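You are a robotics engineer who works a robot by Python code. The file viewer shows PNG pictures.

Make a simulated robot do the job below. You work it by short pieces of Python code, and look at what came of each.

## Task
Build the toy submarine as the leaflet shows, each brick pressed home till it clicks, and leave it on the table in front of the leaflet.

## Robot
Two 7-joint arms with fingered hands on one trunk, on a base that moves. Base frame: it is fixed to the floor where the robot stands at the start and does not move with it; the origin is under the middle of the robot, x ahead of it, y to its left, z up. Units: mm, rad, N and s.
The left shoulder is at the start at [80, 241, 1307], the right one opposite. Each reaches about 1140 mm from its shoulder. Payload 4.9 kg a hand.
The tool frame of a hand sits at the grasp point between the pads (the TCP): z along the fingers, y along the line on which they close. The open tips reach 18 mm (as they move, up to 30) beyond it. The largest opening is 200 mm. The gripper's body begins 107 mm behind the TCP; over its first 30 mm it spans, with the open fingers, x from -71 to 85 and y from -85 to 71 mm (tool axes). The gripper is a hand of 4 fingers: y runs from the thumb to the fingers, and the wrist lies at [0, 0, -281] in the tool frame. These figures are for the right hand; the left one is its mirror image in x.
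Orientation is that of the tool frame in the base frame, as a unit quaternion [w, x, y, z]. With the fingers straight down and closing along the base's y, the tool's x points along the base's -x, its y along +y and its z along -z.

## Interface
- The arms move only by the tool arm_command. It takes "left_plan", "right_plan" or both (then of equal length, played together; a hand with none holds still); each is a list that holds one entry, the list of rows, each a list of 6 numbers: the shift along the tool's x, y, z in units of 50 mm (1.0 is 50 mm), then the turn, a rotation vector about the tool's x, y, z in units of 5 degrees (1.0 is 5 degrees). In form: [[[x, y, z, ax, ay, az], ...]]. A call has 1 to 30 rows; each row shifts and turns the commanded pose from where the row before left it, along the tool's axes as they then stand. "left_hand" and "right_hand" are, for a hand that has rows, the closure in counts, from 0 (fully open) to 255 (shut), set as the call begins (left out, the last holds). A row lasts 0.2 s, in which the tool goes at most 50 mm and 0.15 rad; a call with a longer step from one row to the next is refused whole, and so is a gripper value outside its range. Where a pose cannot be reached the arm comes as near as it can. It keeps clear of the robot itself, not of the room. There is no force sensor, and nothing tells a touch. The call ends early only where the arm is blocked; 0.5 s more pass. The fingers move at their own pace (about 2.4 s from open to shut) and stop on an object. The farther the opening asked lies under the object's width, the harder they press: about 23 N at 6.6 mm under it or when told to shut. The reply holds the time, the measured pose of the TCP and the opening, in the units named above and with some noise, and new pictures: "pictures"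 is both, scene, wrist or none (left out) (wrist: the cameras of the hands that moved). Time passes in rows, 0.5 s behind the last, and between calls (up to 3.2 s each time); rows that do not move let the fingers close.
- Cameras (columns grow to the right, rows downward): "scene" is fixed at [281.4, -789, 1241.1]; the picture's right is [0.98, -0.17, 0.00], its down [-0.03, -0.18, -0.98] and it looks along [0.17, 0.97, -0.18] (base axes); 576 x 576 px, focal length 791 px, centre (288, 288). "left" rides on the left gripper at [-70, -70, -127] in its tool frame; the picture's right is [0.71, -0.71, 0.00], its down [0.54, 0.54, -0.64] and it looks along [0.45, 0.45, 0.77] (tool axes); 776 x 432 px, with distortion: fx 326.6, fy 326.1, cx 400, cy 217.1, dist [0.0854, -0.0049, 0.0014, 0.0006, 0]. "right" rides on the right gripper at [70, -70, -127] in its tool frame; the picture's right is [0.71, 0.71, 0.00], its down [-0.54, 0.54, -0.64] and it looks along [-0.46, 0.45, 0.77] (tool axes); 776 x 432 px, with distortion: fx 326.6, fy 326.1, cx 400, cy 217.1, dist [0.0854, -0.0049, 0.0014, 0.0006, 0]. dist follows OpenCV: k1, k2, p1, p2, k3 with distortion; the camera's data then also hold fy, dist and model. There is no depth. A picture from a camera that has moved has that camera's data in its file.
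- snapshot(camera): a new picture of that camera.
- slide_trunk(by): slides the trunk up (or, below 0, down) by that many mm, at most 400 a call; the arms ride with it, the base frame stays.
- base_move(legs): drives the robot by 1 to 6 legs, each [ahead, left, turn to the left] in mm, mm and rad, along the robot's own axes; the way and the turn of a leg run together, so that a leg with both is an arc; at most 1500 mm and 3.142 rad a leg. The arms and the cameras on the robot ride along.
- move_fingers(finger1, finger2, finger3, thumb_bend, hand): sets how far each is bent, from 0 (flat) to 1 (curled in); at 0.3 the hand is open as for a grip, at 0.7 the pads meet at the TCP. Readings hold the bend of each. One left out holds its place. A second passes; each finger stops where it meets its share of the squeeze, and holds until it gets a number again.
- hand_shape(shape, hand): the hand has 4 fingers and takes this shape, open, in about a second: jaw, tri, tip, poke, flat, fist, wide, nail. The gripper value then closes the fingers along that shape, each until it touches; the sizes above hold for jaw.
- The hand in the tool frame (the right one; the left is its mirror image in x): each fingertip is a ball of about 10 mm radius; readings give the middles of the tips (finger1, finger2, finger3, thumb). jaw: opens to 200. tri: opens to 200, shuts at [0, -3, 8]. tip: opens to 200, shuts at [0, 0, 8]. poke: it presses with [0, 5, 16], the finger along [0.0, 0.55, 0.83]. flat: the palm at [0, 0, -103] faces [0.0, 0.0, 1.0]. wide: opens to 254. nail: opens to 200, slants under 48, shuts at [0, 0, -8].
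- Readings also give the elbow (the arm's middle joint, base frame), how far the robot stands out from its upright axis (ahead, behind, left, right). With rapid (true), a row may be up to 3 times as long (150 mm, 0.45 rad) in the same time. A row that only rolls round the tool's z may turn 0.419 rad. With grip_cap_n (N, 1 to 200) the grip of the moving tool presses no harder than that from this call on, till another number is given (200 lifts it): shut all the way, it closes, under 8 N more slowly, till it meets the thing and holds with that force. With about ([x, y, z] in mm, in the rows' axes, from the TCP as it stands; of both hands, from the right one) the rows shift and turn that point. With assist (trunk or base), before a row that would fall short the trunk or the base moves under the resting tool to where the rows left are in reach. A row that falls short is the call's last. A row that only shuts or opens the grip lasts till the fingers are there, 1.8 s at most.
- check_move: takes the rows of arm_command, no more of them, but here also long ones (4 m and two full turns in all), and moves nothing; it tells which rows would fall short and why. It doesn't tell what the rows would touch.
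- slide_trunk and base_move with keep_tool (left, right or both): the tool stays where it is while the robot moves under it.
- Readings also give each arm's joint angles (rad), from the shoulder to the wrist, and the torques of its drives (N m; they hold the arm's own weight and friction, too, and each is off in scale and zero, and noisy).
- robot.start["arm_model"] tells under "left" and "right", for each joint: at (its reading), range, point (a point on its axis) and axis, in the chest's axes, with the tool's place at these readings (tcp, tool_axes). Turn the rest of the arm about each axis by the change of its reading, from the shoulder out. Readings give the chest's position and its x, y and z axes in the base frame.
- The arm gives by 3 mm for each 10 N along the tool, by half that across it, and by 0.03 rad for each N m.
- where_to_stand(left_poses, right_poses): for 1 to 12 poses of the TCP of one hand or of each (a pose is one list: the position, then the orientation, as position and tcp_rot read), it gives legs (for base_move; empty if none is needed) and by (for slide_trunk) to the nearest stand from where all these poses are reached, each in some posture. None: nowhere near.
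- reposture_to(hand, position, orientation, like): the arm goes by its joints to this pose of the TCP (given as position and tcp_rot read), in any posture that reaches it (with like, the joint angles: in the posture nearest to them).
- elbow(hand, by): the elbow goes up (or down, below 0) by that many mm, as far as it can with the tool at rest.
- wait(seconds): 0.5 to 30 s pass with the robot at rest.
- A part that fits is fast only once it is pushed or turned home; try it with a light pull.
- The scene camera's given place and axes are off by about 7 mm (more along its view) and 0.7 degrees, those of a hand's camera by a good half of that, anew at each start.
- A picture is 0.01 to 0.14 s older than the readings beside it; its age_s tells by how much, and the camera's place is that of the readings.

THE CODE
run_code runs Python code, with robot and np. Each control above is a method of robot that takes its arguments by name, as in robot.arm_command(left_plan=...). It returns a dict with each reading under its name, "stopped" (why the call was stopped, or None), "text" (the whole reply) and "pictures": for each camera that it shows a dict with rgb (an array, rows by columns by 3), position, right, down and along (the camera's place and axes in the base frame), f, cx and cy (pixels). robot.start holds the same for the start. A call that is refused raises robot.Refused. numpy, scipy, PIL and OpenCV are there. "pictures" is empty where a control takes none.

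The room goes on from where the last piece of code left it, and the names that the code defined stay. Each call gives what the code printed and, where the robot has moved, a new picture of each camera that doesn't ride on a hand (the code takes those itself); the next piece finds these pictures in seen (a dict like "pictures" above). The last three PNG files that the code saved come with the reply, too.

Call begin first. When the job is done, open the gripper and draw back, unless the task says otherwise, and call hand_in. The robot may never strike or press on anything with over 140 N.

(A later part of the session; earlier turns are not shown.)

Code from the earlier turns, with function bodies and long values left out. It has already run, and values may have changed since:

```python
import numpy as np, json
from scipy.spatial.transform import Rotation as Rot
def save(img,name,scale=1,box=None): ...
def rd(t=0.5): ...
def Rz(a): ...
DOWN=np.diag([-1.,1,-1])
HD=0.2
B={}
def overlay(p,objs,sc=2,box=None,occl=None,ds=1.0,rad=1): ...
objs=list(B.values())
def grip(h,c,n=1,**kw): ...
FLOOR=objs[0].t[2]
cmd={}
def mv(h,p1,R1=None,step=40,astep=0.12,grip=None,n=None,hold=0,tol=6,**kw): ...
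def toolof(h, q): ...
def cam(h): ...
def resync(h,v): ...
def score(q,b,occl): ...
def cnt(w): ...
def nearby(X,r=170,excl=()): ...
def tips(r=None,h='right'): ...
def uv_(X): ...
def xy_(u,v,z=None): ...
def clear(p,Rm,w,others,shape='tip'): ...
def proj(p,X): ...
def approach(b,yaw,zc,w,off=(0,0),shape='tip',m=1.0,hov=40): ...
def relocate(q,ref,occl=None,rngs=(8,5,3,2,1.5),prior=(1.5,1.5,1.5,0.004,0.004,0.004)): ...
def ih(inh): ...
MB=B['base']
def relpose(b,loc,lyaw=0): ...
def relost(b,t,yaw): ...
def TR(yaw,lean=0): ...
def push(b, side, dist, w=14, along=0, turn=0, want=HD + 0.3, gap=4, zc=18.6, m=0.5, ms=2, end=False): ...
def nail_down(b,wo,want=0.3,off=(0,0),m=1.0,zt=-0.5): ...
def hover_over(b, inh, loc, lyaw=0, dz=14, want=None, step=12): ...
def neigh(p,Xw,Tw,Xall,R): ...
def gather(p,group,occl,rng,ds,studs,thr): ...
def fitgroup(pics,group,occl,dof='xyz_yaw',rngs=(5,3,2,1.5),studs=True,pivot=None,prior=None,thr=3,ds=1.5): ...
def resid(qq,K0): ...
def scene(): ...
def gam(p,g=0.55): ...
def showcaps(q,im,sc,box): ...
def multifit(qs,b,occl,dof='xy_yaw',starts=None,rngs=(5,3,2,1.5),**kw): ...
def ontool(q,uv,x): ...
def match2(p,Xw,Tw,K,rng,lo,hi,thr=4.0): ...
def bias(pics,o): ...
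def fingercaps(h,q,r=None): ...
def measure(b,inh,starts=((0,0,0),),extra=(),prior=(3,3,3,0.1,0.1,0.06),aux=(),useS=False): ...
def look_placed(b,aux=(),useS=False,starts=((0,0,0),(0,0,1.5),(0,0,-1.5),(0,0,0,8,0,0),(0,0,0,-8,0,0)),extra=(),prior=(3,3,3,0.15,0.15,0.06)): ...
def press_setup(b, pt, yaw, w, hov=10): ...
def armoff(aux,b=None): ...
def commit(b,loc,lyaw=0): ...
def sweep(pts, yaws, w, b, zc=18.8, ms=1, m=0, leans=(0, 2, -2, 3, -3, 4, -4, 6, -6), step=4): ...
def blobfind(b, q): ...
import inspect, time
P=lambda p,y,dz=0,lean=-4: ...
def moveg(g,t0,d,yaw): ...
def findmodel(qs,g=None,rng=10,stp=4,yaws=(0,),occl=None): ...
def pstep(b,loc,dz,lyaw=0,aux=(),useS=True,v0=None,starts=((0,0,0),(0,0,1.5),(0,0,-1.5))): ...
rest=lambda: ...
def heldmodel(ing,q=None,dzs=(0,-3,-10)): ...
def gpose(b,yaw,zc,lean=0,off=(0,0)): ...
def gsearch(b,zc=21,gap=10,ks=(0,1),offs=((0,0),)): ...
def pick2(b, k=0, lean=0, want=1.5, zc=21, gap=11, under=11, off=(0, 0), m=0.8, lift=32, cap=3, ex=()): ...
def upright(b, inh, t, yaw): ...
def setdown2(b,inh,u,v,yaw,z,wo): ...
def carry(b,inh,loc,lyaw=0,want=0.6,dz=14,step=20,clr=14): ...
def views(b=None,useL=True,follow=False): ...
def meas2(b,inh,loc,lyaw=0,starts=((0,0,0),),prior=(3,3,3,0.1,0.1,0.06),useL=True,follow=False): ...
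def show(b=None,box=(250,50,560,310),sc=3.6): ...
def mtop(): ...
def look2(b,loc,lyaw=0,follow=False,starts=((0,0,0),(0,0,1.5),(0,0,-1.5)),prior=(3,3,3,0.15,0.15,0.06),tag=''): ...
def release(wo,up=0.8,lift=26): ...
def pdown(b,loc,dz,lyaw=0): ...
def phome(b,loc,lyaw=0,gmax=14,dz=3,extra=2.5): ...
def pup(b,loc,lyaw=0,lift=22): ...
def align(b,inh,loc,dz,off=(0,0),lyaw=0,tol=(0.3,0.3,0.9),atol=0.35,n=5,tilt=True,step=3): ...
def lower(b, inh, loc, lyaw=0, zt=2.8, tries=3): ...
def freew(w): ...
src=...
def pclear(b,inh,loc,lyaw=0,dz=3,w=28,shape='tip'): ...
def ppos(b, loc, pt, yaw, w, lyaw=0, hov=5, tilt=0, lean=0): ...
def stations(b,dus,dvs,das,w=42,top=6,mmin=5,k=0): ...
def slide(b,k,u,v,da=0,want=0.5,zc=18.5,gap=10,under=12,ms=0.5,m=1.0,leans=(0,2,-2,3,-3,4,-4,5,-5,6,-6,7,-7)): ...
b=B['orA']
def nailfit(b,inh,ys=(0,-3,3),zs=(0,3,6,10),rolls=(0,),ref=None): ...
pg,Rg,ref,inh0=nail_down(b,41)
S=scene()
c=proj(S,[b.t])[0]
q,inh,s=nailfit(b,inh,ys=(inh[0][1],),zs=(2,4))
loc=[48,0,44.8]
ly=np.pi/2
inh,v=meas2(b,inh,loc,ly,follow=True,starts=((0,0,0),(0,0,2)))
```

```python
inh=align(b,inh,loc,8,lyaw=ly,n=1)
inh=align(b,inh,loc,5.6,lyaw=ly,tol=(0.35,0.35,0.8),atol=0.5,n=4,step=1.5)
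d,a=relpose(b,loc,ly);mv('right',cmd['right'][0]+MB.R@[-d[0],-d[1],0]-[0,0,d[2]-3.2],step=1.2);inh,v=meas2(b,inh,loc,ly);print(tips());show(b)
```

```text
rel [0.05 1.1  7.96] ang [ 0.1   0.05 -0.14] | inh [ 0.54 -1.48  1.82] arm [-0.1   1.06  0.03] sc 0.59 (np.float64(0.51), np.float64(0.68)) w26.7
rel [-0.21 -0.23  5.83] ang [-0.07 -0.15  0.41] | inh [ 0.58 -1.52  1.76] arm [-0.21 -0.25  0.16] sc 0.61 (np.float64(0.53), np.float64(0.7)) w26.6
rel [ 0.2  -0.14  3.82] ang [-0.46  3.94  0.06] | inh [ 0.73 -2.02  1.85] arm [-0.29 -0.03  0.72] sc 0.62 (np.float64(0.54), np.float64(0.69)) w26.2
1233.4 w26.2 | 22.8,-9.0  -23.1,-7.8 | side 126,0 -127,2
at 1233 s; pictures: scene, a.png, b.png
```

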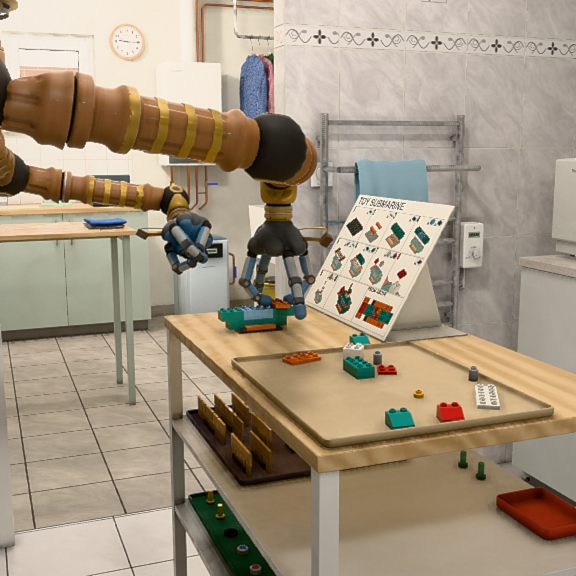

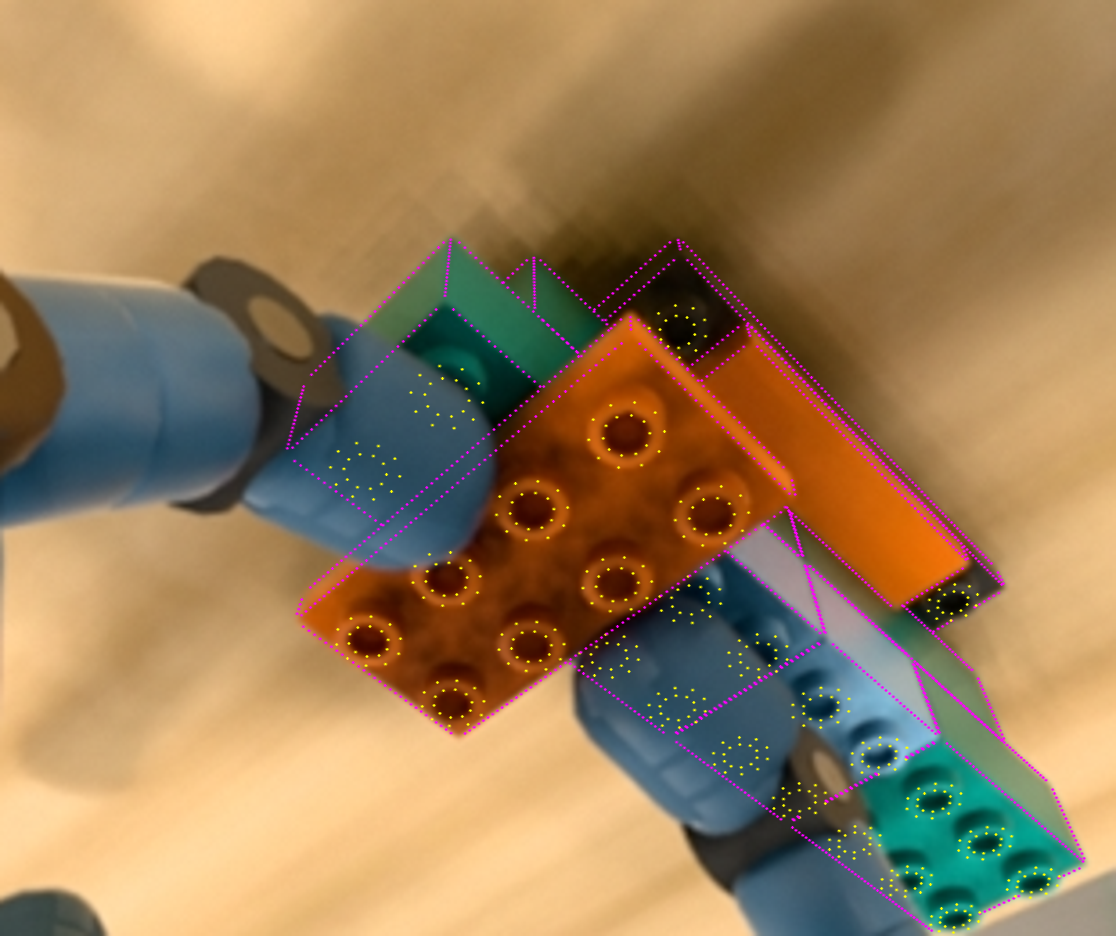

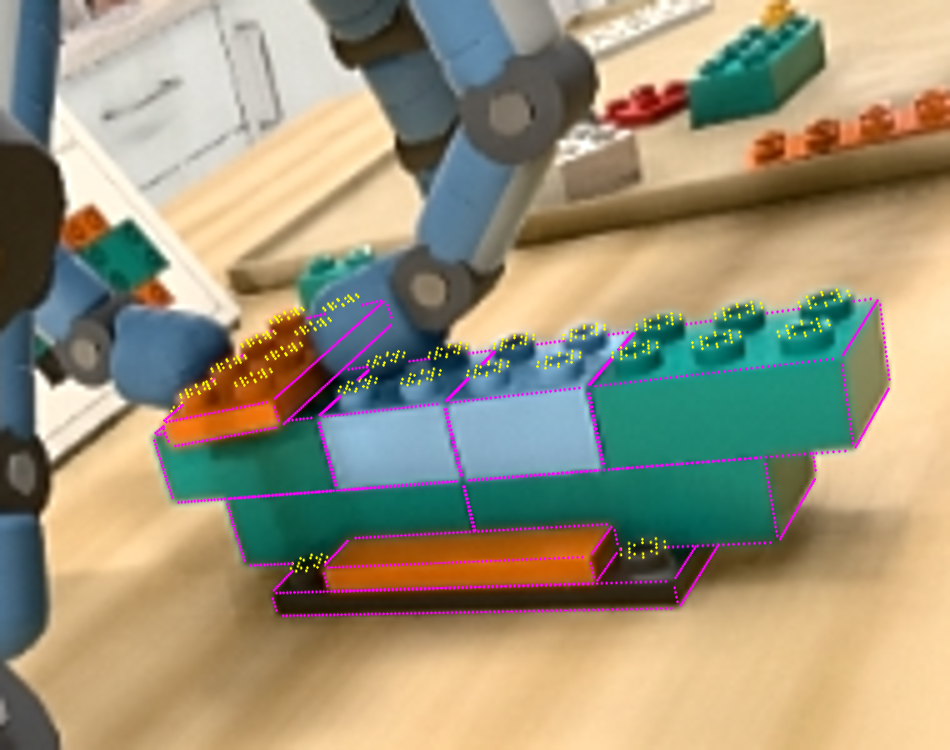

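```python
mv('right',cmd['right'][0]+[0,0,0.5]);grip('right',cnt(40),2);rd();print(tips())
mv('right',cmd['right'][0]+[0,0,4],step=2)
look2(b,loc,ly,follow=True,starts=((0,0,0),(0,0,0,0,4,0),(0,0,0,0,-4,0),(0,0,3)));show(b)
```

```text
1236.3 w39.6 | 29.0,-8.0  -29.8,-8.0 | side 144,-11 -146,-13
follow (np.float64(0.492913067835398), array([0.01, 0.13, 0.  ]))
 tcp 53.9 give [ 0.6   0.57 -0.4 ] rel [ 0.16 -0.2   3.41] ang [-0.22  1.95  0.05] sc 0.64 (np.float64(0.52), np.float64(0.7)) 1237.2 w39.6 | 29.0,-8.0  -29.8,-8.0
at 1237 s; pictures: scene, a.png, b.png
```

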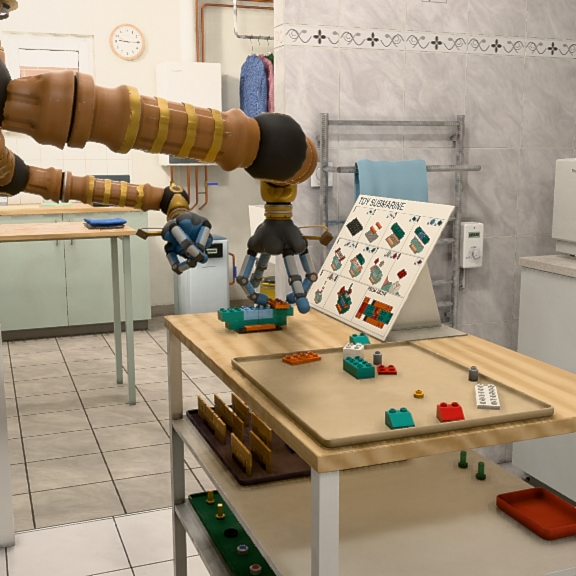

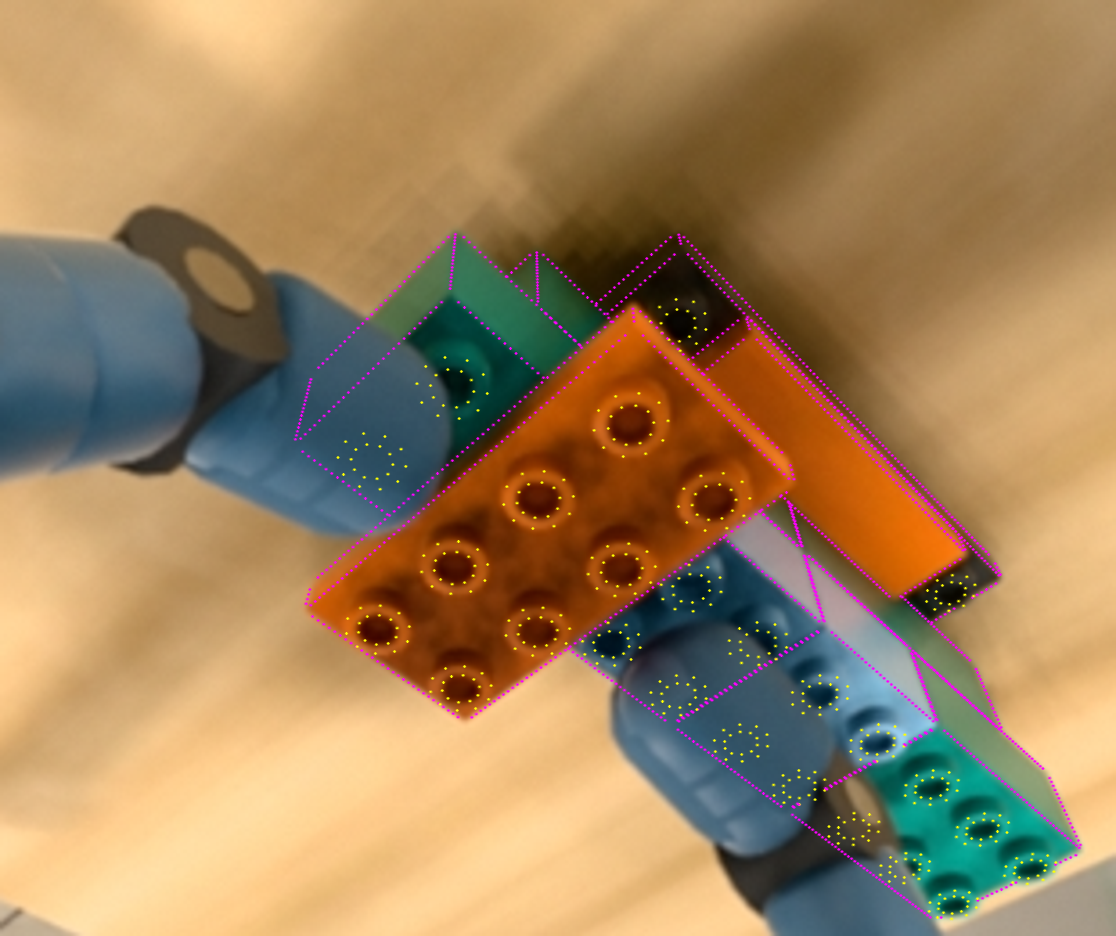

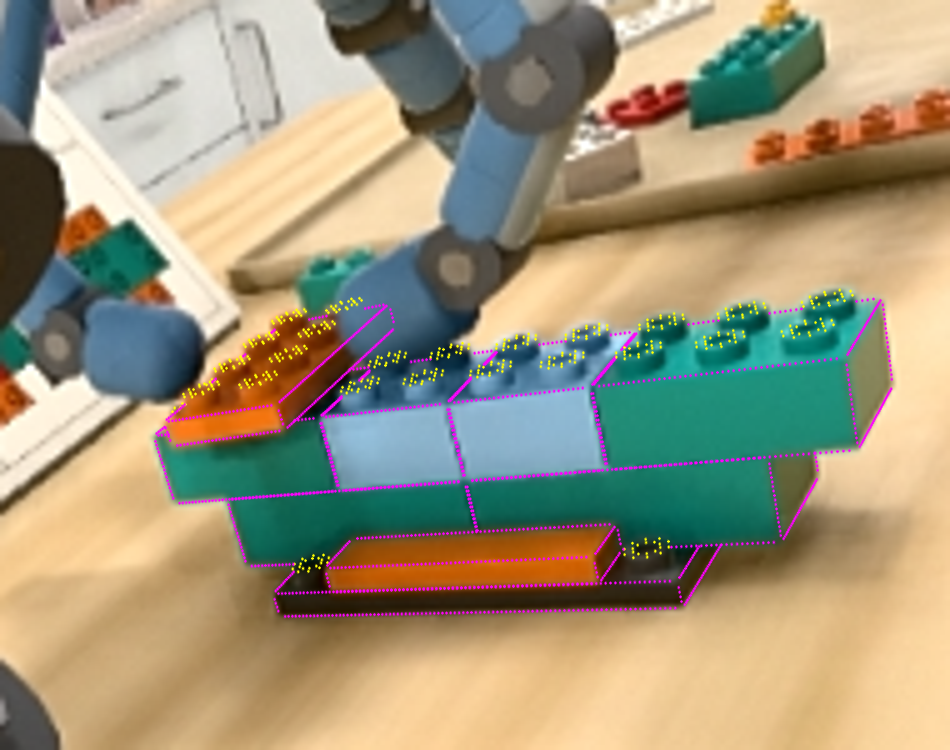

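```python
mv('right',cmd['right'][0]+[0,0,30],step=10)
ppos(b,loc,[46,0,44.8+3.4+6.4+3.5],HD,0,lyaw=ly)
pdown(b,loc,3,ly)
if phome(b,loc,ly,gmax=9,dz=2.5,extra=2): pup(b,loc,ly);commit(b,loc,ly)
show(b)
```

```text
follow (np.float64(0.6170273215098672), array([-0.86, -1.17,  0.  ]))
over tcp 84.3 give [ 2.21 -0.06 -0.08] rel [ 0.2  -0.26  3.6 ] ang [-0.26  1.43 -0.31] sc 0.58 (np.float64(0.63), np.float64(0.69)) 1251.2 w0.1 | 7.9,7.8  -5.3,8.1 
near tcp 81.0 give [-0.59  0.59  0.57] rel [ 0.13 -0.26  3.7 ] ang [-0.55  1.17 -0.37] sc 0.54 (np.float64(0.62), np.float64(0.7)) 1252.0 w0.1 | 7.9,7.8  -5.3,8.1 
press tcp 75.8 give [-0.28 -0.28  2.37] rel [ 0.24 -0.25  3.08] ang [-0.95 -1.95 -0.28] sc 0.55 (np.float64(0.6), np.float64(0.7)) 1254.0 w0.1 | 7.9,7.8  -5.3,8.1 
press tcp 73.9 give [-0.94 -0.16  2.97] rel [ 0.23 -0.14  1.82] ang [-0.42 -6.86  0.11] sc 0.54 (np.float64(0.55), np.float64(0.69)) 1255.0 w0.1 | 7.9,7.8  -5.3,8.1 
halt
at 1255 s; pictures: scene, a.png, b.png
```

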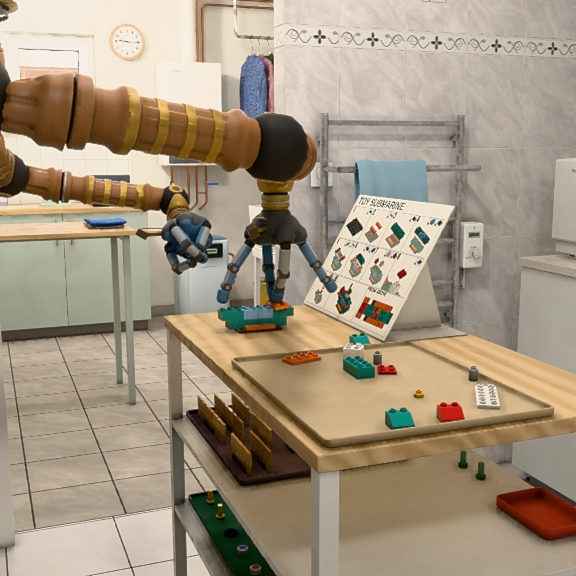

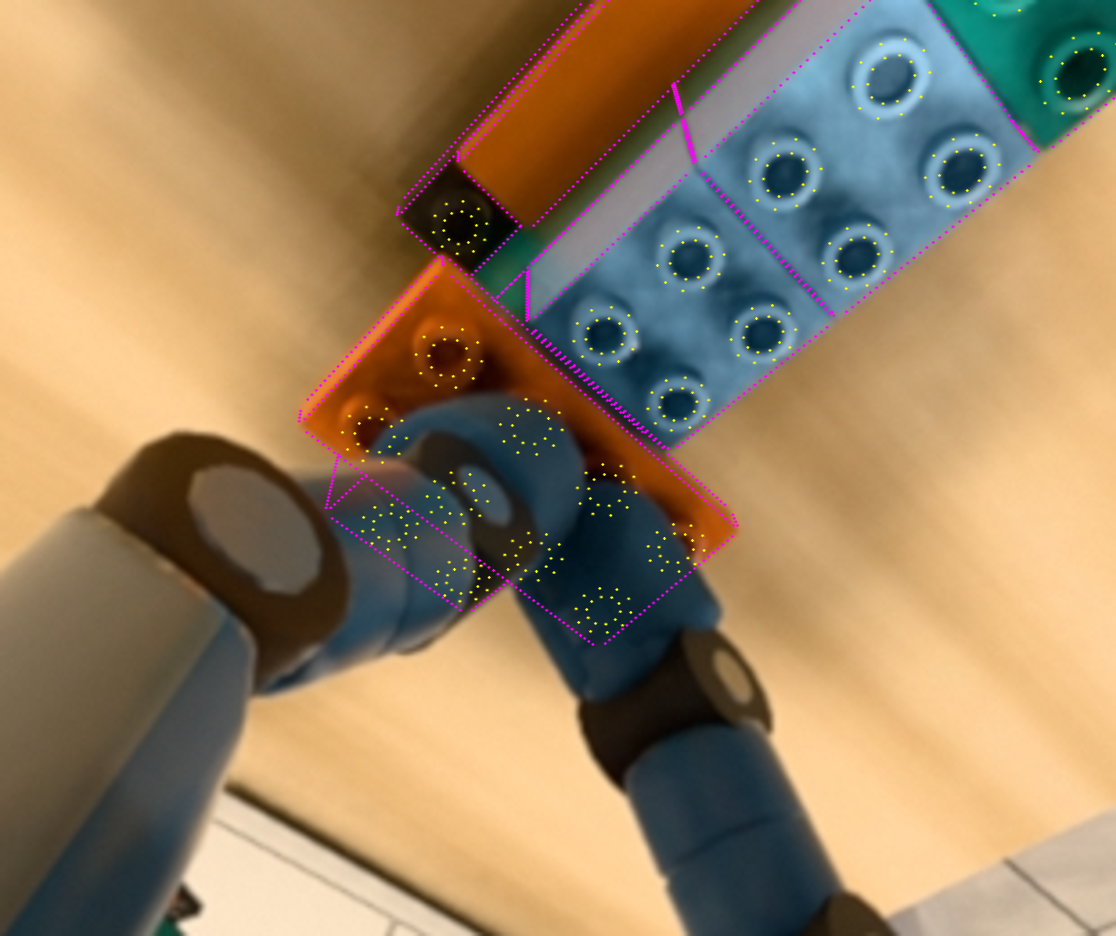

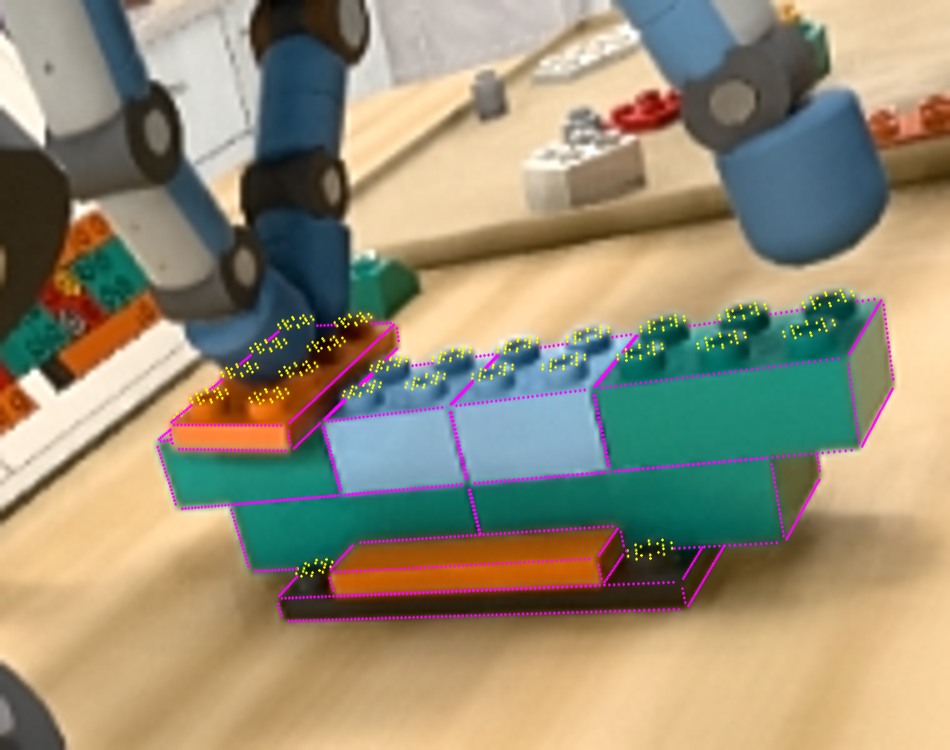

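```python
mv('right',cmd['right'][0]+MB.R@[1.5,0,0],tol=10)
pdown(b,loc,2.5,ly)
if phome(b,loc,ly,gmax=10,dz=2.5,extra=2): pup(b,loc,ly);commit(b,loc,ly)
show(b)
```

```text
press tcp 72.2 give [-1.12  0.03  3.78] rel [ 0.02 -0.07 -0.21] ang [-0.25 -0.3   0.05] sc 0.54 (np.float64(0.6), np.float64(0.69)) 1256.5 w0.1 | 7.9,7.8  -5.3,8.1 
press tcp 72.2 give [-1.08  0.    6.29] rel [ 0.04 -0.1  -0.18] ang [-0.29 -0.21 -0.02] sc 0.55 (np.float64(0.59), np.float64(0.7)) 1257.5 w0.1 | 7.9,7.8  -5.3,8.1 
press tcp 72.2 give [-1.06  0.    8.32] rel [ 0.06 -0.09 -0.18] ang [-0.28 -0.26  0.01] sc 0.53 (np.float64(0.59), np.float64(0.7)) 1258.2 w0.1 | 7.9,7.8  -5.3,8.1 
follow (np.float64(0.5740645839719092), array([0.56, 0.6 , 0.  ]))
free tcp 97.1 give [ 0.81 -0.04 -0.13] rel [ 0.18 -0.18  0.08] ang [-0.23 -0.69 -0.26] sc 0.59 (np.float64(0.61), np.float64(0.7)) 1260.8 w0.1 | 7.9,7.8  -5.3,8.1
at 1261 s; pictures: scene, a.png, b.png
```

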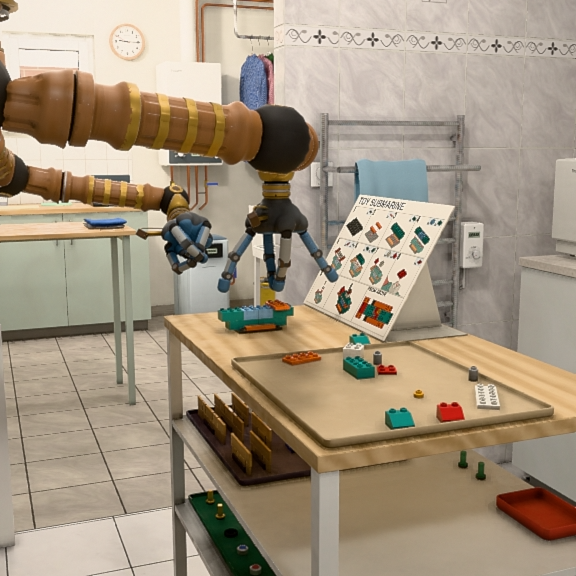

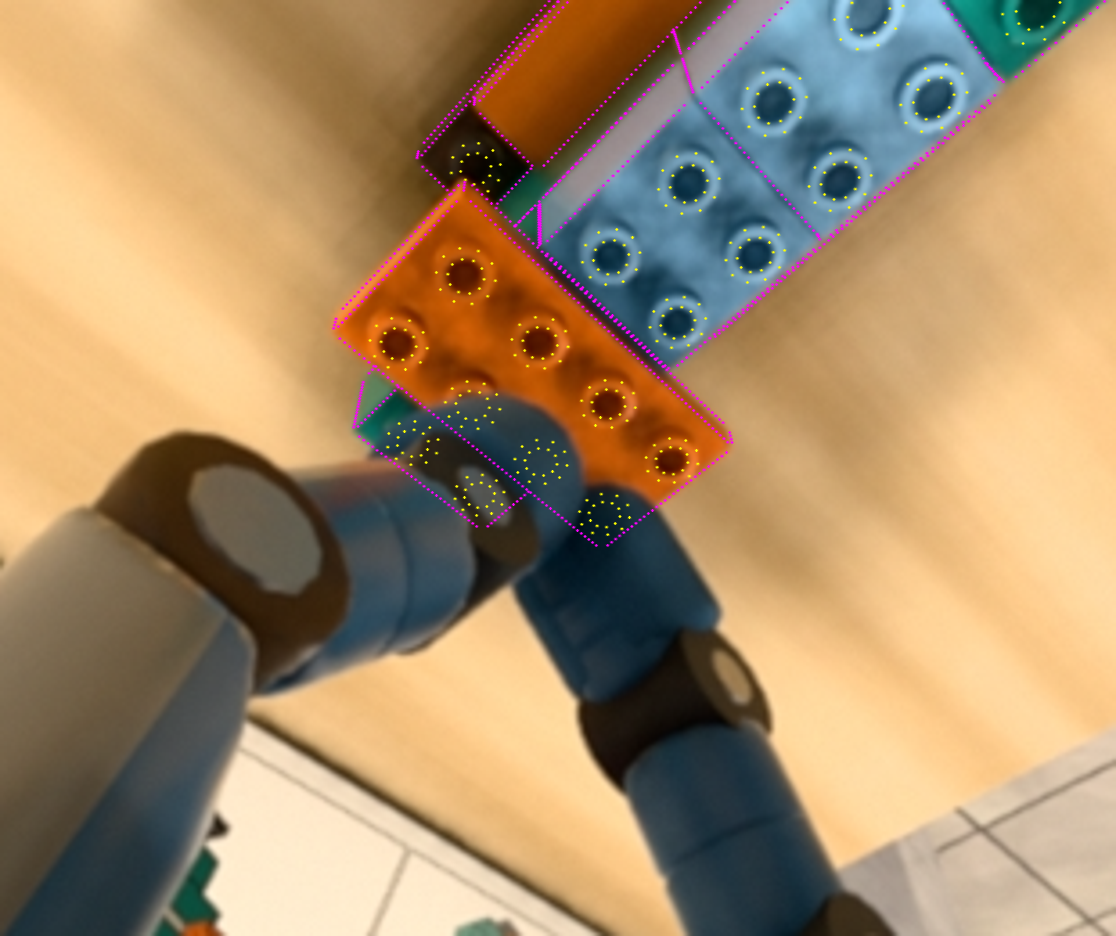

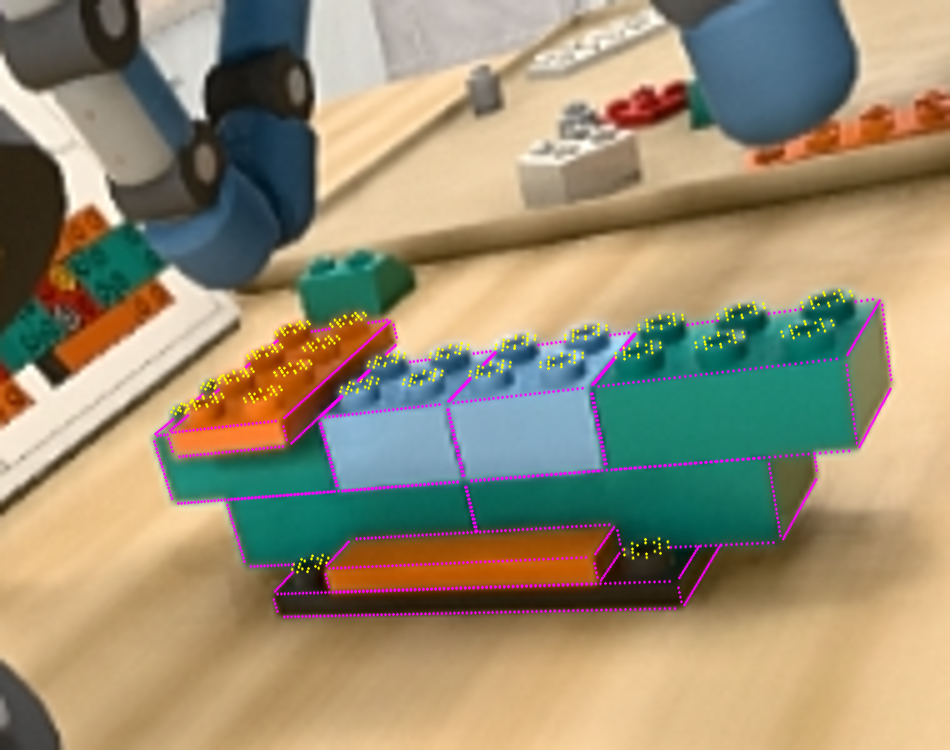

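```python
b=B['w6'];u0,v0=uv_(b.t)
mv('right',cmd['right'][0]+[0,0,15]);mv('right',xy_(170,430,cmd['right'][0][2]),Rz(0.8)@DOWN)
slide(b,0,u0-28,v0-6,17,want=1.3)
print(clear(b.t+[0,0,-0.5],b.R@DOWN,42,[o for o in objs if o is not b],'nail'))
```

```text
lean -5 side (3.1, 'gA') pinch (11.1, 'rim') body 18.6
d [-0.12 -0.57  0.  ] rot [0. 0. 0.] n 298 med 0.16 sc 0.64 sd [0.06 0.09 0.   0.   0.   0.13] [ 0.46 -0.49 -0.39  0.04 -0.   -0.25]
1277.1 w21.7 | 19.9,8.6  -19.7,7.6 | side 137,-6 -136,-4
1279.2 w21.6 | 18.0,6.8  -19.7,7.6 | side 137,-6 -136,-4
after 0.646871202529609 [290.32  91.18] 70.5978555788656
[(18.8, 'rim'), (8.3, 'gA')]
at 1282 s; pictures: scene, a.png
```

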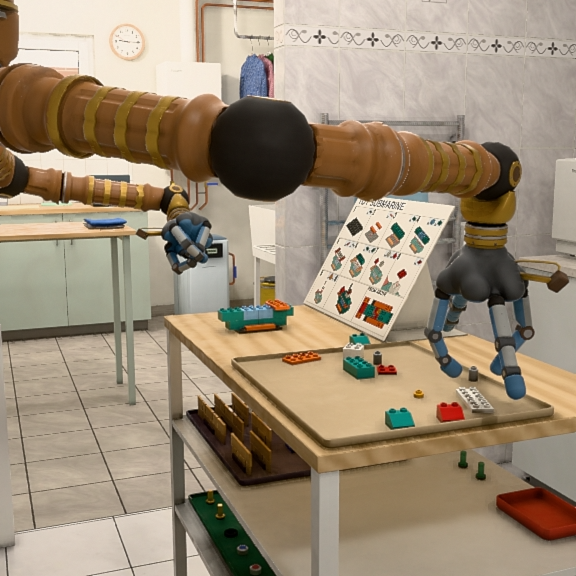

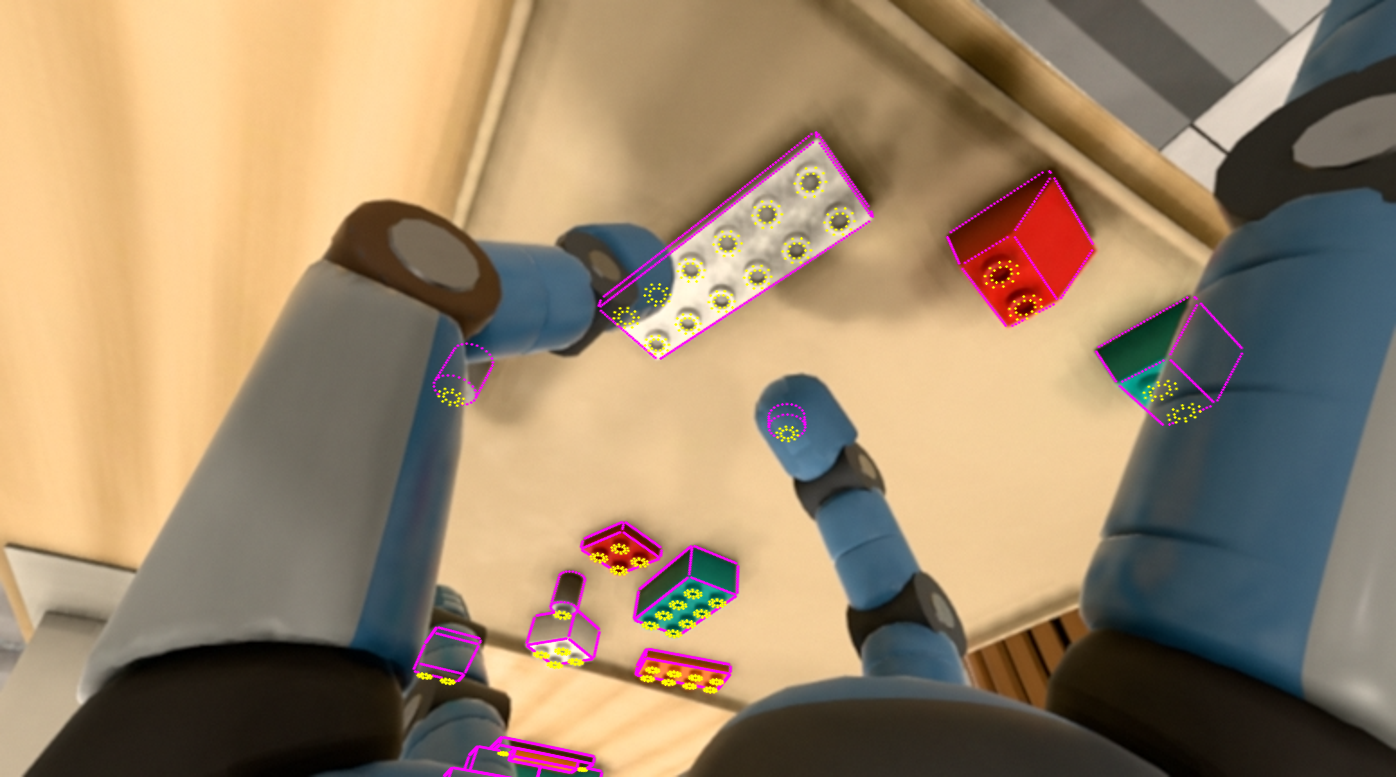

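```python
def nailpick(b,want,W=32,under=8,cap=4,zt=-0.5,off=(0,0)):
    pg,Rg,ref,inh0=nail_down(b,W+9,want=want,zt=zt,off=off)
    grip('right',cnt(W-under),2,grip_cap_n=cap);print(tips());rd();rd();print(tips())
    mv('right',pg+[0,0,10],step=5)
    q,inh,s=nailfit(b,inh0,zs=(0,2,5,10))
    save(overlay(q,[b],sc=4,box=(260,70,560,310)),'a.png')
    if b.t[2]-FLOOR<3 or s<0.35: raise RuntimeError('not lifted')
    mv('right',pg+[0,0,45],step=6)
    q,inh,s=nailfit(b,inh,ys=(inh[0][1],),zs=(inh[0][2],))
    return q,inh
q,inh=nailpick(b,1.4)
loc=[-16,0,44.8];ly=0
carry(b,inh,loc,ly,want=0.3,dz=16,step=16)
inh,v=meas2(b,inh,loc,ly,follow=True,starts=((0,0,0),(0,0,2)));resync('right',v);print(pclear(b,inh,loc,ly,w=25,shape='nail'),tips());show(b)
```

```text
approach w6 d [-0.07 -0.15  0.  ] rot [ 0.    0.   -0.08] n 293 med 0.12 sc 0.71 sd [0.06 0.08 0.   0.   0.   0.13] arm [ 0.43 -0.59  0.21 -0.05 -0.06  0.31]
clear [(19.6, 'rim'), (8.2, 'gA')]
down [-0.01  0.19  0.46 -0.    0.01 -0.14] [ 0.03 -0.01 -0.04] [-0.01 -0.    0.19] 1294.3 w41.0 | 30.6,-8.2  -29.6,-8.2 | side 146,-13 -147,-13
1295.6 w28.6 | 22.1,-8.5  -23.0,-9.3 | side 130,-1 -136,-6
1296.6 w28.4 | 22.1,-8.5  -23.0,-9.3 | side 126,1 -133,-4
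sc 0.68 [ 0.32 -1.71  1.46] [ 0.08  0.05 -0.15] over floor 9.5 1297.7 w28.3 | 22.1,-8.5  -23.0,-9.3 | side 126,1 -127,1
sc 0.65 [ 0.34 -1.55  1.57] [-0.86  0.04 -0.1 ] over floor 42.6 1299.4 w28.0 | 22.1,-8.5  -23.0,-9.3 | side 126,1 -127,1
tool yaw 1.43 -> 0.21
follow (np.float64(0.511462912786081), array([ 0.46, -0.96,  0.  ]))
rel [ 1.67  0.26 15.32] ang [ 0.6  -0.01  0.15] | inh [ 0.23 -2.08  1.89] arm [ 1.81  0.13 -0.35] sc 0.66 (np.float64(0.51), np.float64(0.71)) w26.4
[(-0.3, 'blB'), (9.2, 't3B')] 1311.2 w26.4 | 21.7,-7.1  -23.5,-7.8 | side 126,1 -127,1
at 1311 s; pictures: scene, a.png, b.png
```

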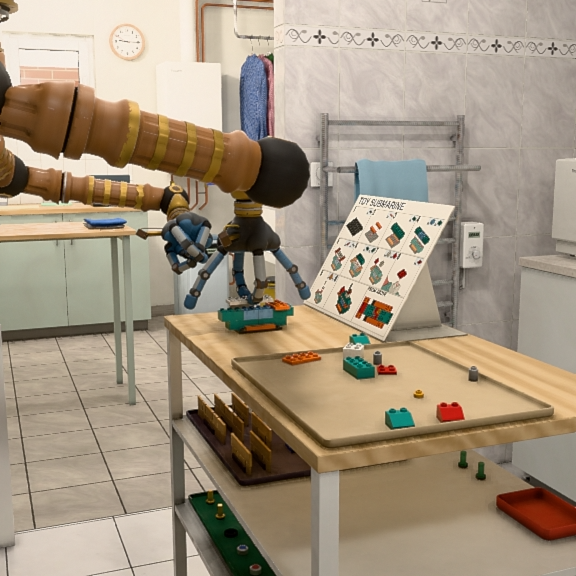

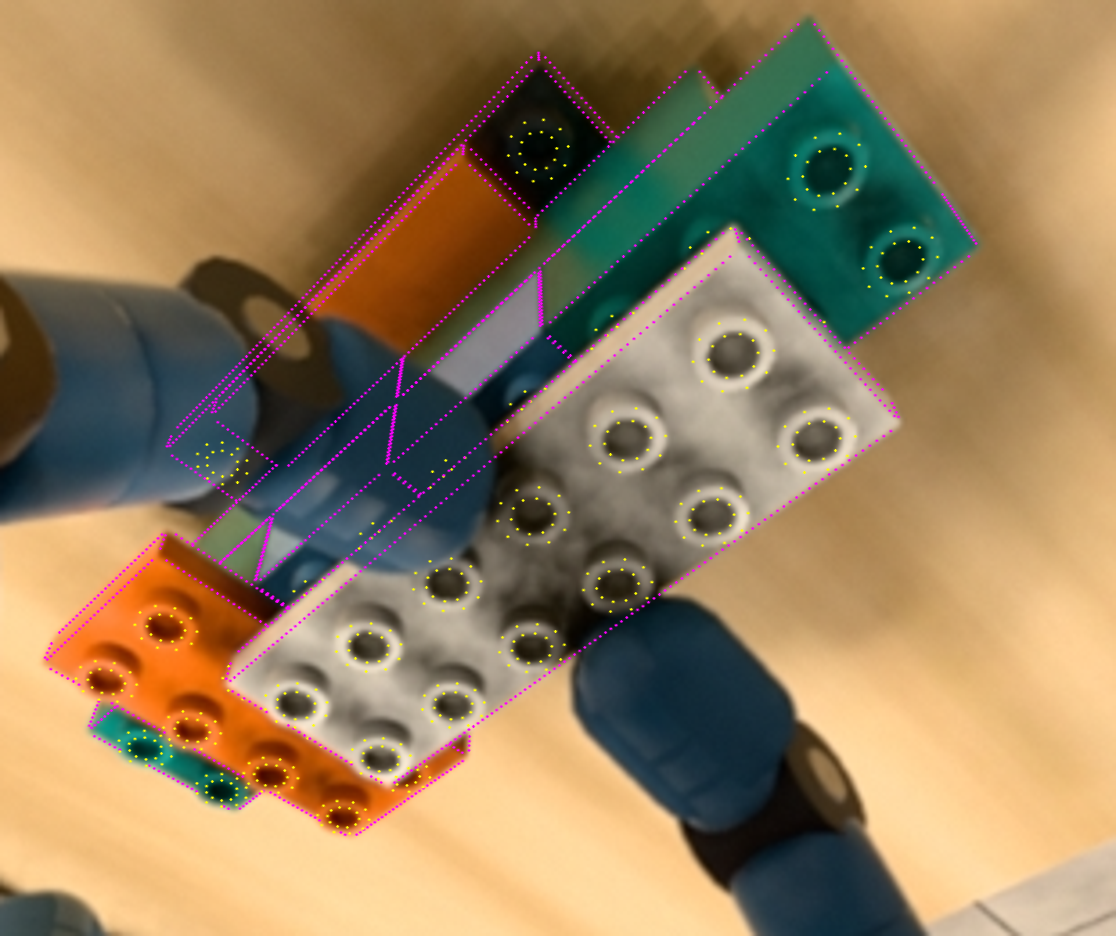

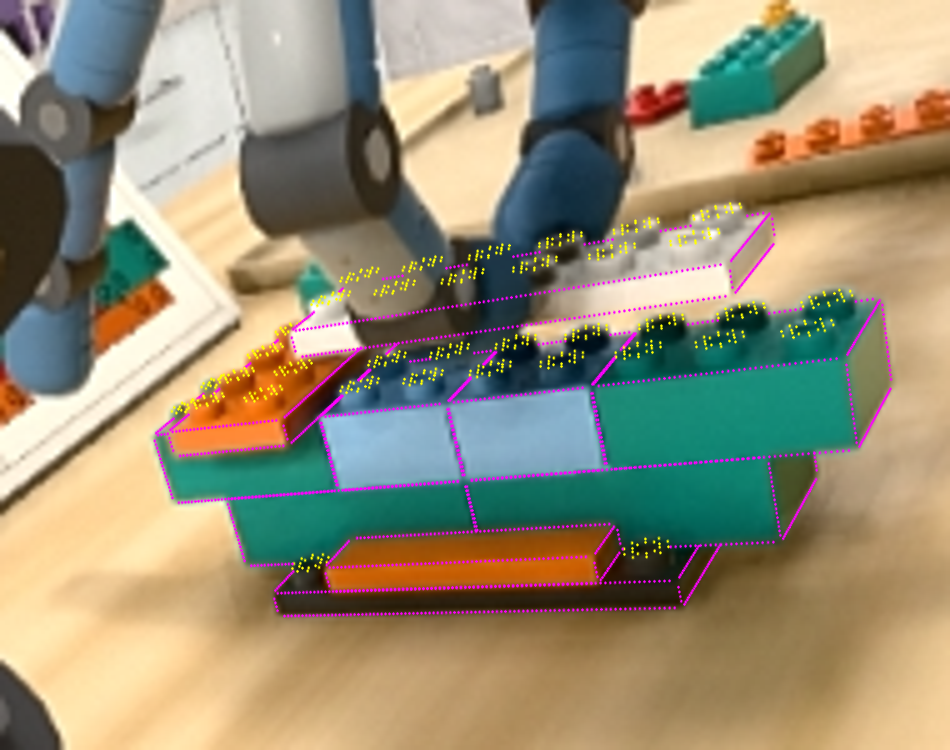

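```python
inh=align(b,inh,loc,11,off=(-2,0),n=1)
inh=align(b,inh,loc,5.6,off=(-1.8,0),tol=(0.8,0.5,0.7),atol=0.3,n=3)
inh=align(b,inh,loc,5.3,off=(-0.15,0),tol=(0.35,0.35,0.7),atol=0.3,n=4,step=1.2)
d,a=relpose(b,loc,ly);mv('right',cmd['right'][0]+MB.R@[-d[0],-d[1],0]-[0,0,d[2]-3.2],step=1.2);inh,v=meas2(b,inh,loc,ly);print(tips());show(b)
```

```text
rel [-2.37  0.03 11.18] ang [ 0.08  0.01 -0.36] | inh [ 0.12 -1.98  2.09] arm [-0.44 -0.17  0.38] sc 0.67 (np.float64(0.5), np.float64(0.71)) w26.4
rel [-1.54  0.33  5.3 ] ang [-0.16 -0.03  0.15] | inh [ 0.31 -2.17  1.76] arm [ 0.32  0.6  -0.63] sc 0.67 (np.float64(0.5), np.float64(0.72)) w26.4
rel [-0.46  0.55  5.87] ang [ 0.02 -0.02  0.11] | inh [ 0.19 -2.05  1.96] arm [-0.51  0.34  0.77] sc 0.65 (np.float64(0.51), np.float64(0.72)) w26.4
rel [-0.21  0.78  4.86] ang [-0.55  0.09  0.72] | inh [ 0.43 -1.34  2.43] arm [0.16 0.11 0.02] sc 0.65 (np.float64(0.49), np.float64(0.71)) w24.8
rel [-0.07 -0.6   5.34] ang [-0.93  0.02 -0.45] | inh [ 0.4  -1.37  2.37] arm [ 0.17 -0.54 -0.02] sc 0.68 (np.float64(0.49), np.float64(0.71)) w25.0
rel [-0.06  0.44  4.57] ang [-1.16  0.3   0.01] | inh [ 0.36 -1.29  2.45] arm [-0.02  0.35 -0.65] sc 0.66 (np.float64(0.49), np.float64(0.72)) w25.0
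rel [-0.35 -0.21  4.14] ang [-1.3   0.06 -0.07] | inh [ 0.4  -1.37  2.38] arm [-0.27 -0.19  0.87] sc 0.66 (np.float64(0.51), np.float64(0.72)) w25.0
1316.9 w25.0 | 21.7,-7.1  -21.9,-9.4 | side 136,-6 -137,-6
at 1317 s; pictures: scene, a.png, b.png
```

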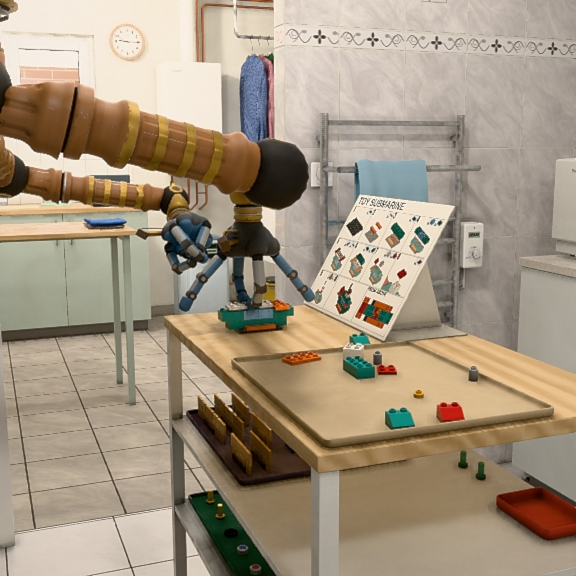

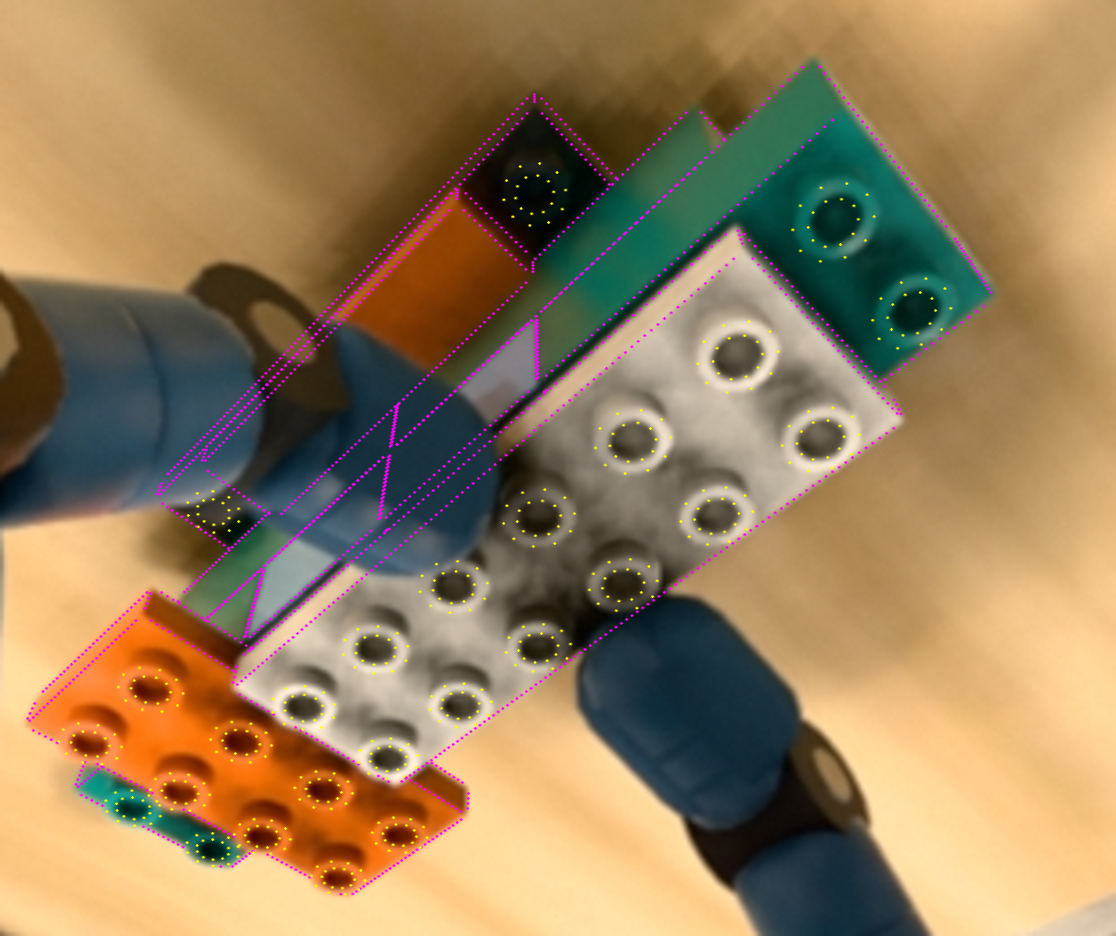

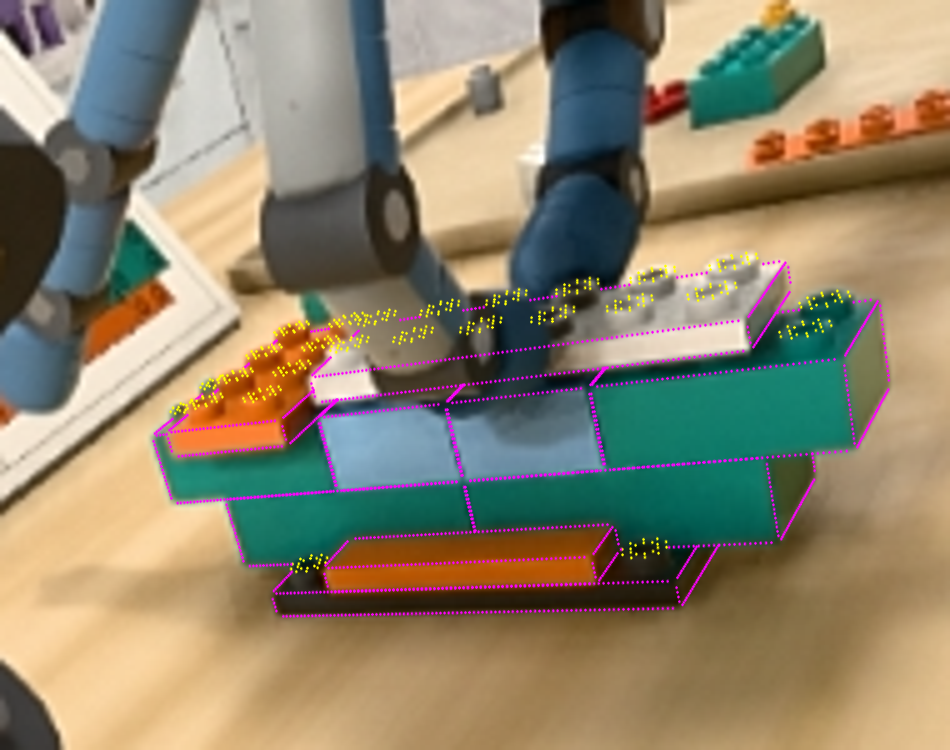

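```python
mv('right',cmd['right'][0]+MB.R@[0.6,0.2,-0.8]);inh,v=meas2(b,inh,loc,ly);print(tips())
d,a=relpose(b,loc,ly)
if d[2]>3.85: mv('right',cmd['right'][0]+MB.R@[-d[0],-d[1],-0.6]);inh,v=meas2(b,inh,loc,ly);print(tips())
show(b)
```

```text
rel [-0.32 -0.22  4.02] ang [-1.32  0.05 -0.03] | inh [ 0.56 -1.33  1.97] arm [-0.62 -0.52  1.13] sc 0.67 (np.float64(0.5), np.float64(0.73)) w25.6
1317.6 w25.6 | 21.7,-7.1  -21.9,-9.4 | side 134,-5 -137,-6
rel [-0.34 -0.22  3.99] ang [-1.16  0.02 -0.04] | inh [ 0.56 -1.32  1.99] arm [-0.91 -0.81  1.73] sc 0.66 (np.float64(0.5), np.float64(0.73)) w25.5
1318.3 w25.5 | 21.7,-7.1  -21.9,-9.4 | side 127,-1 -128,-0
at 1318 s; pictures: scene, a.png, b.png
```

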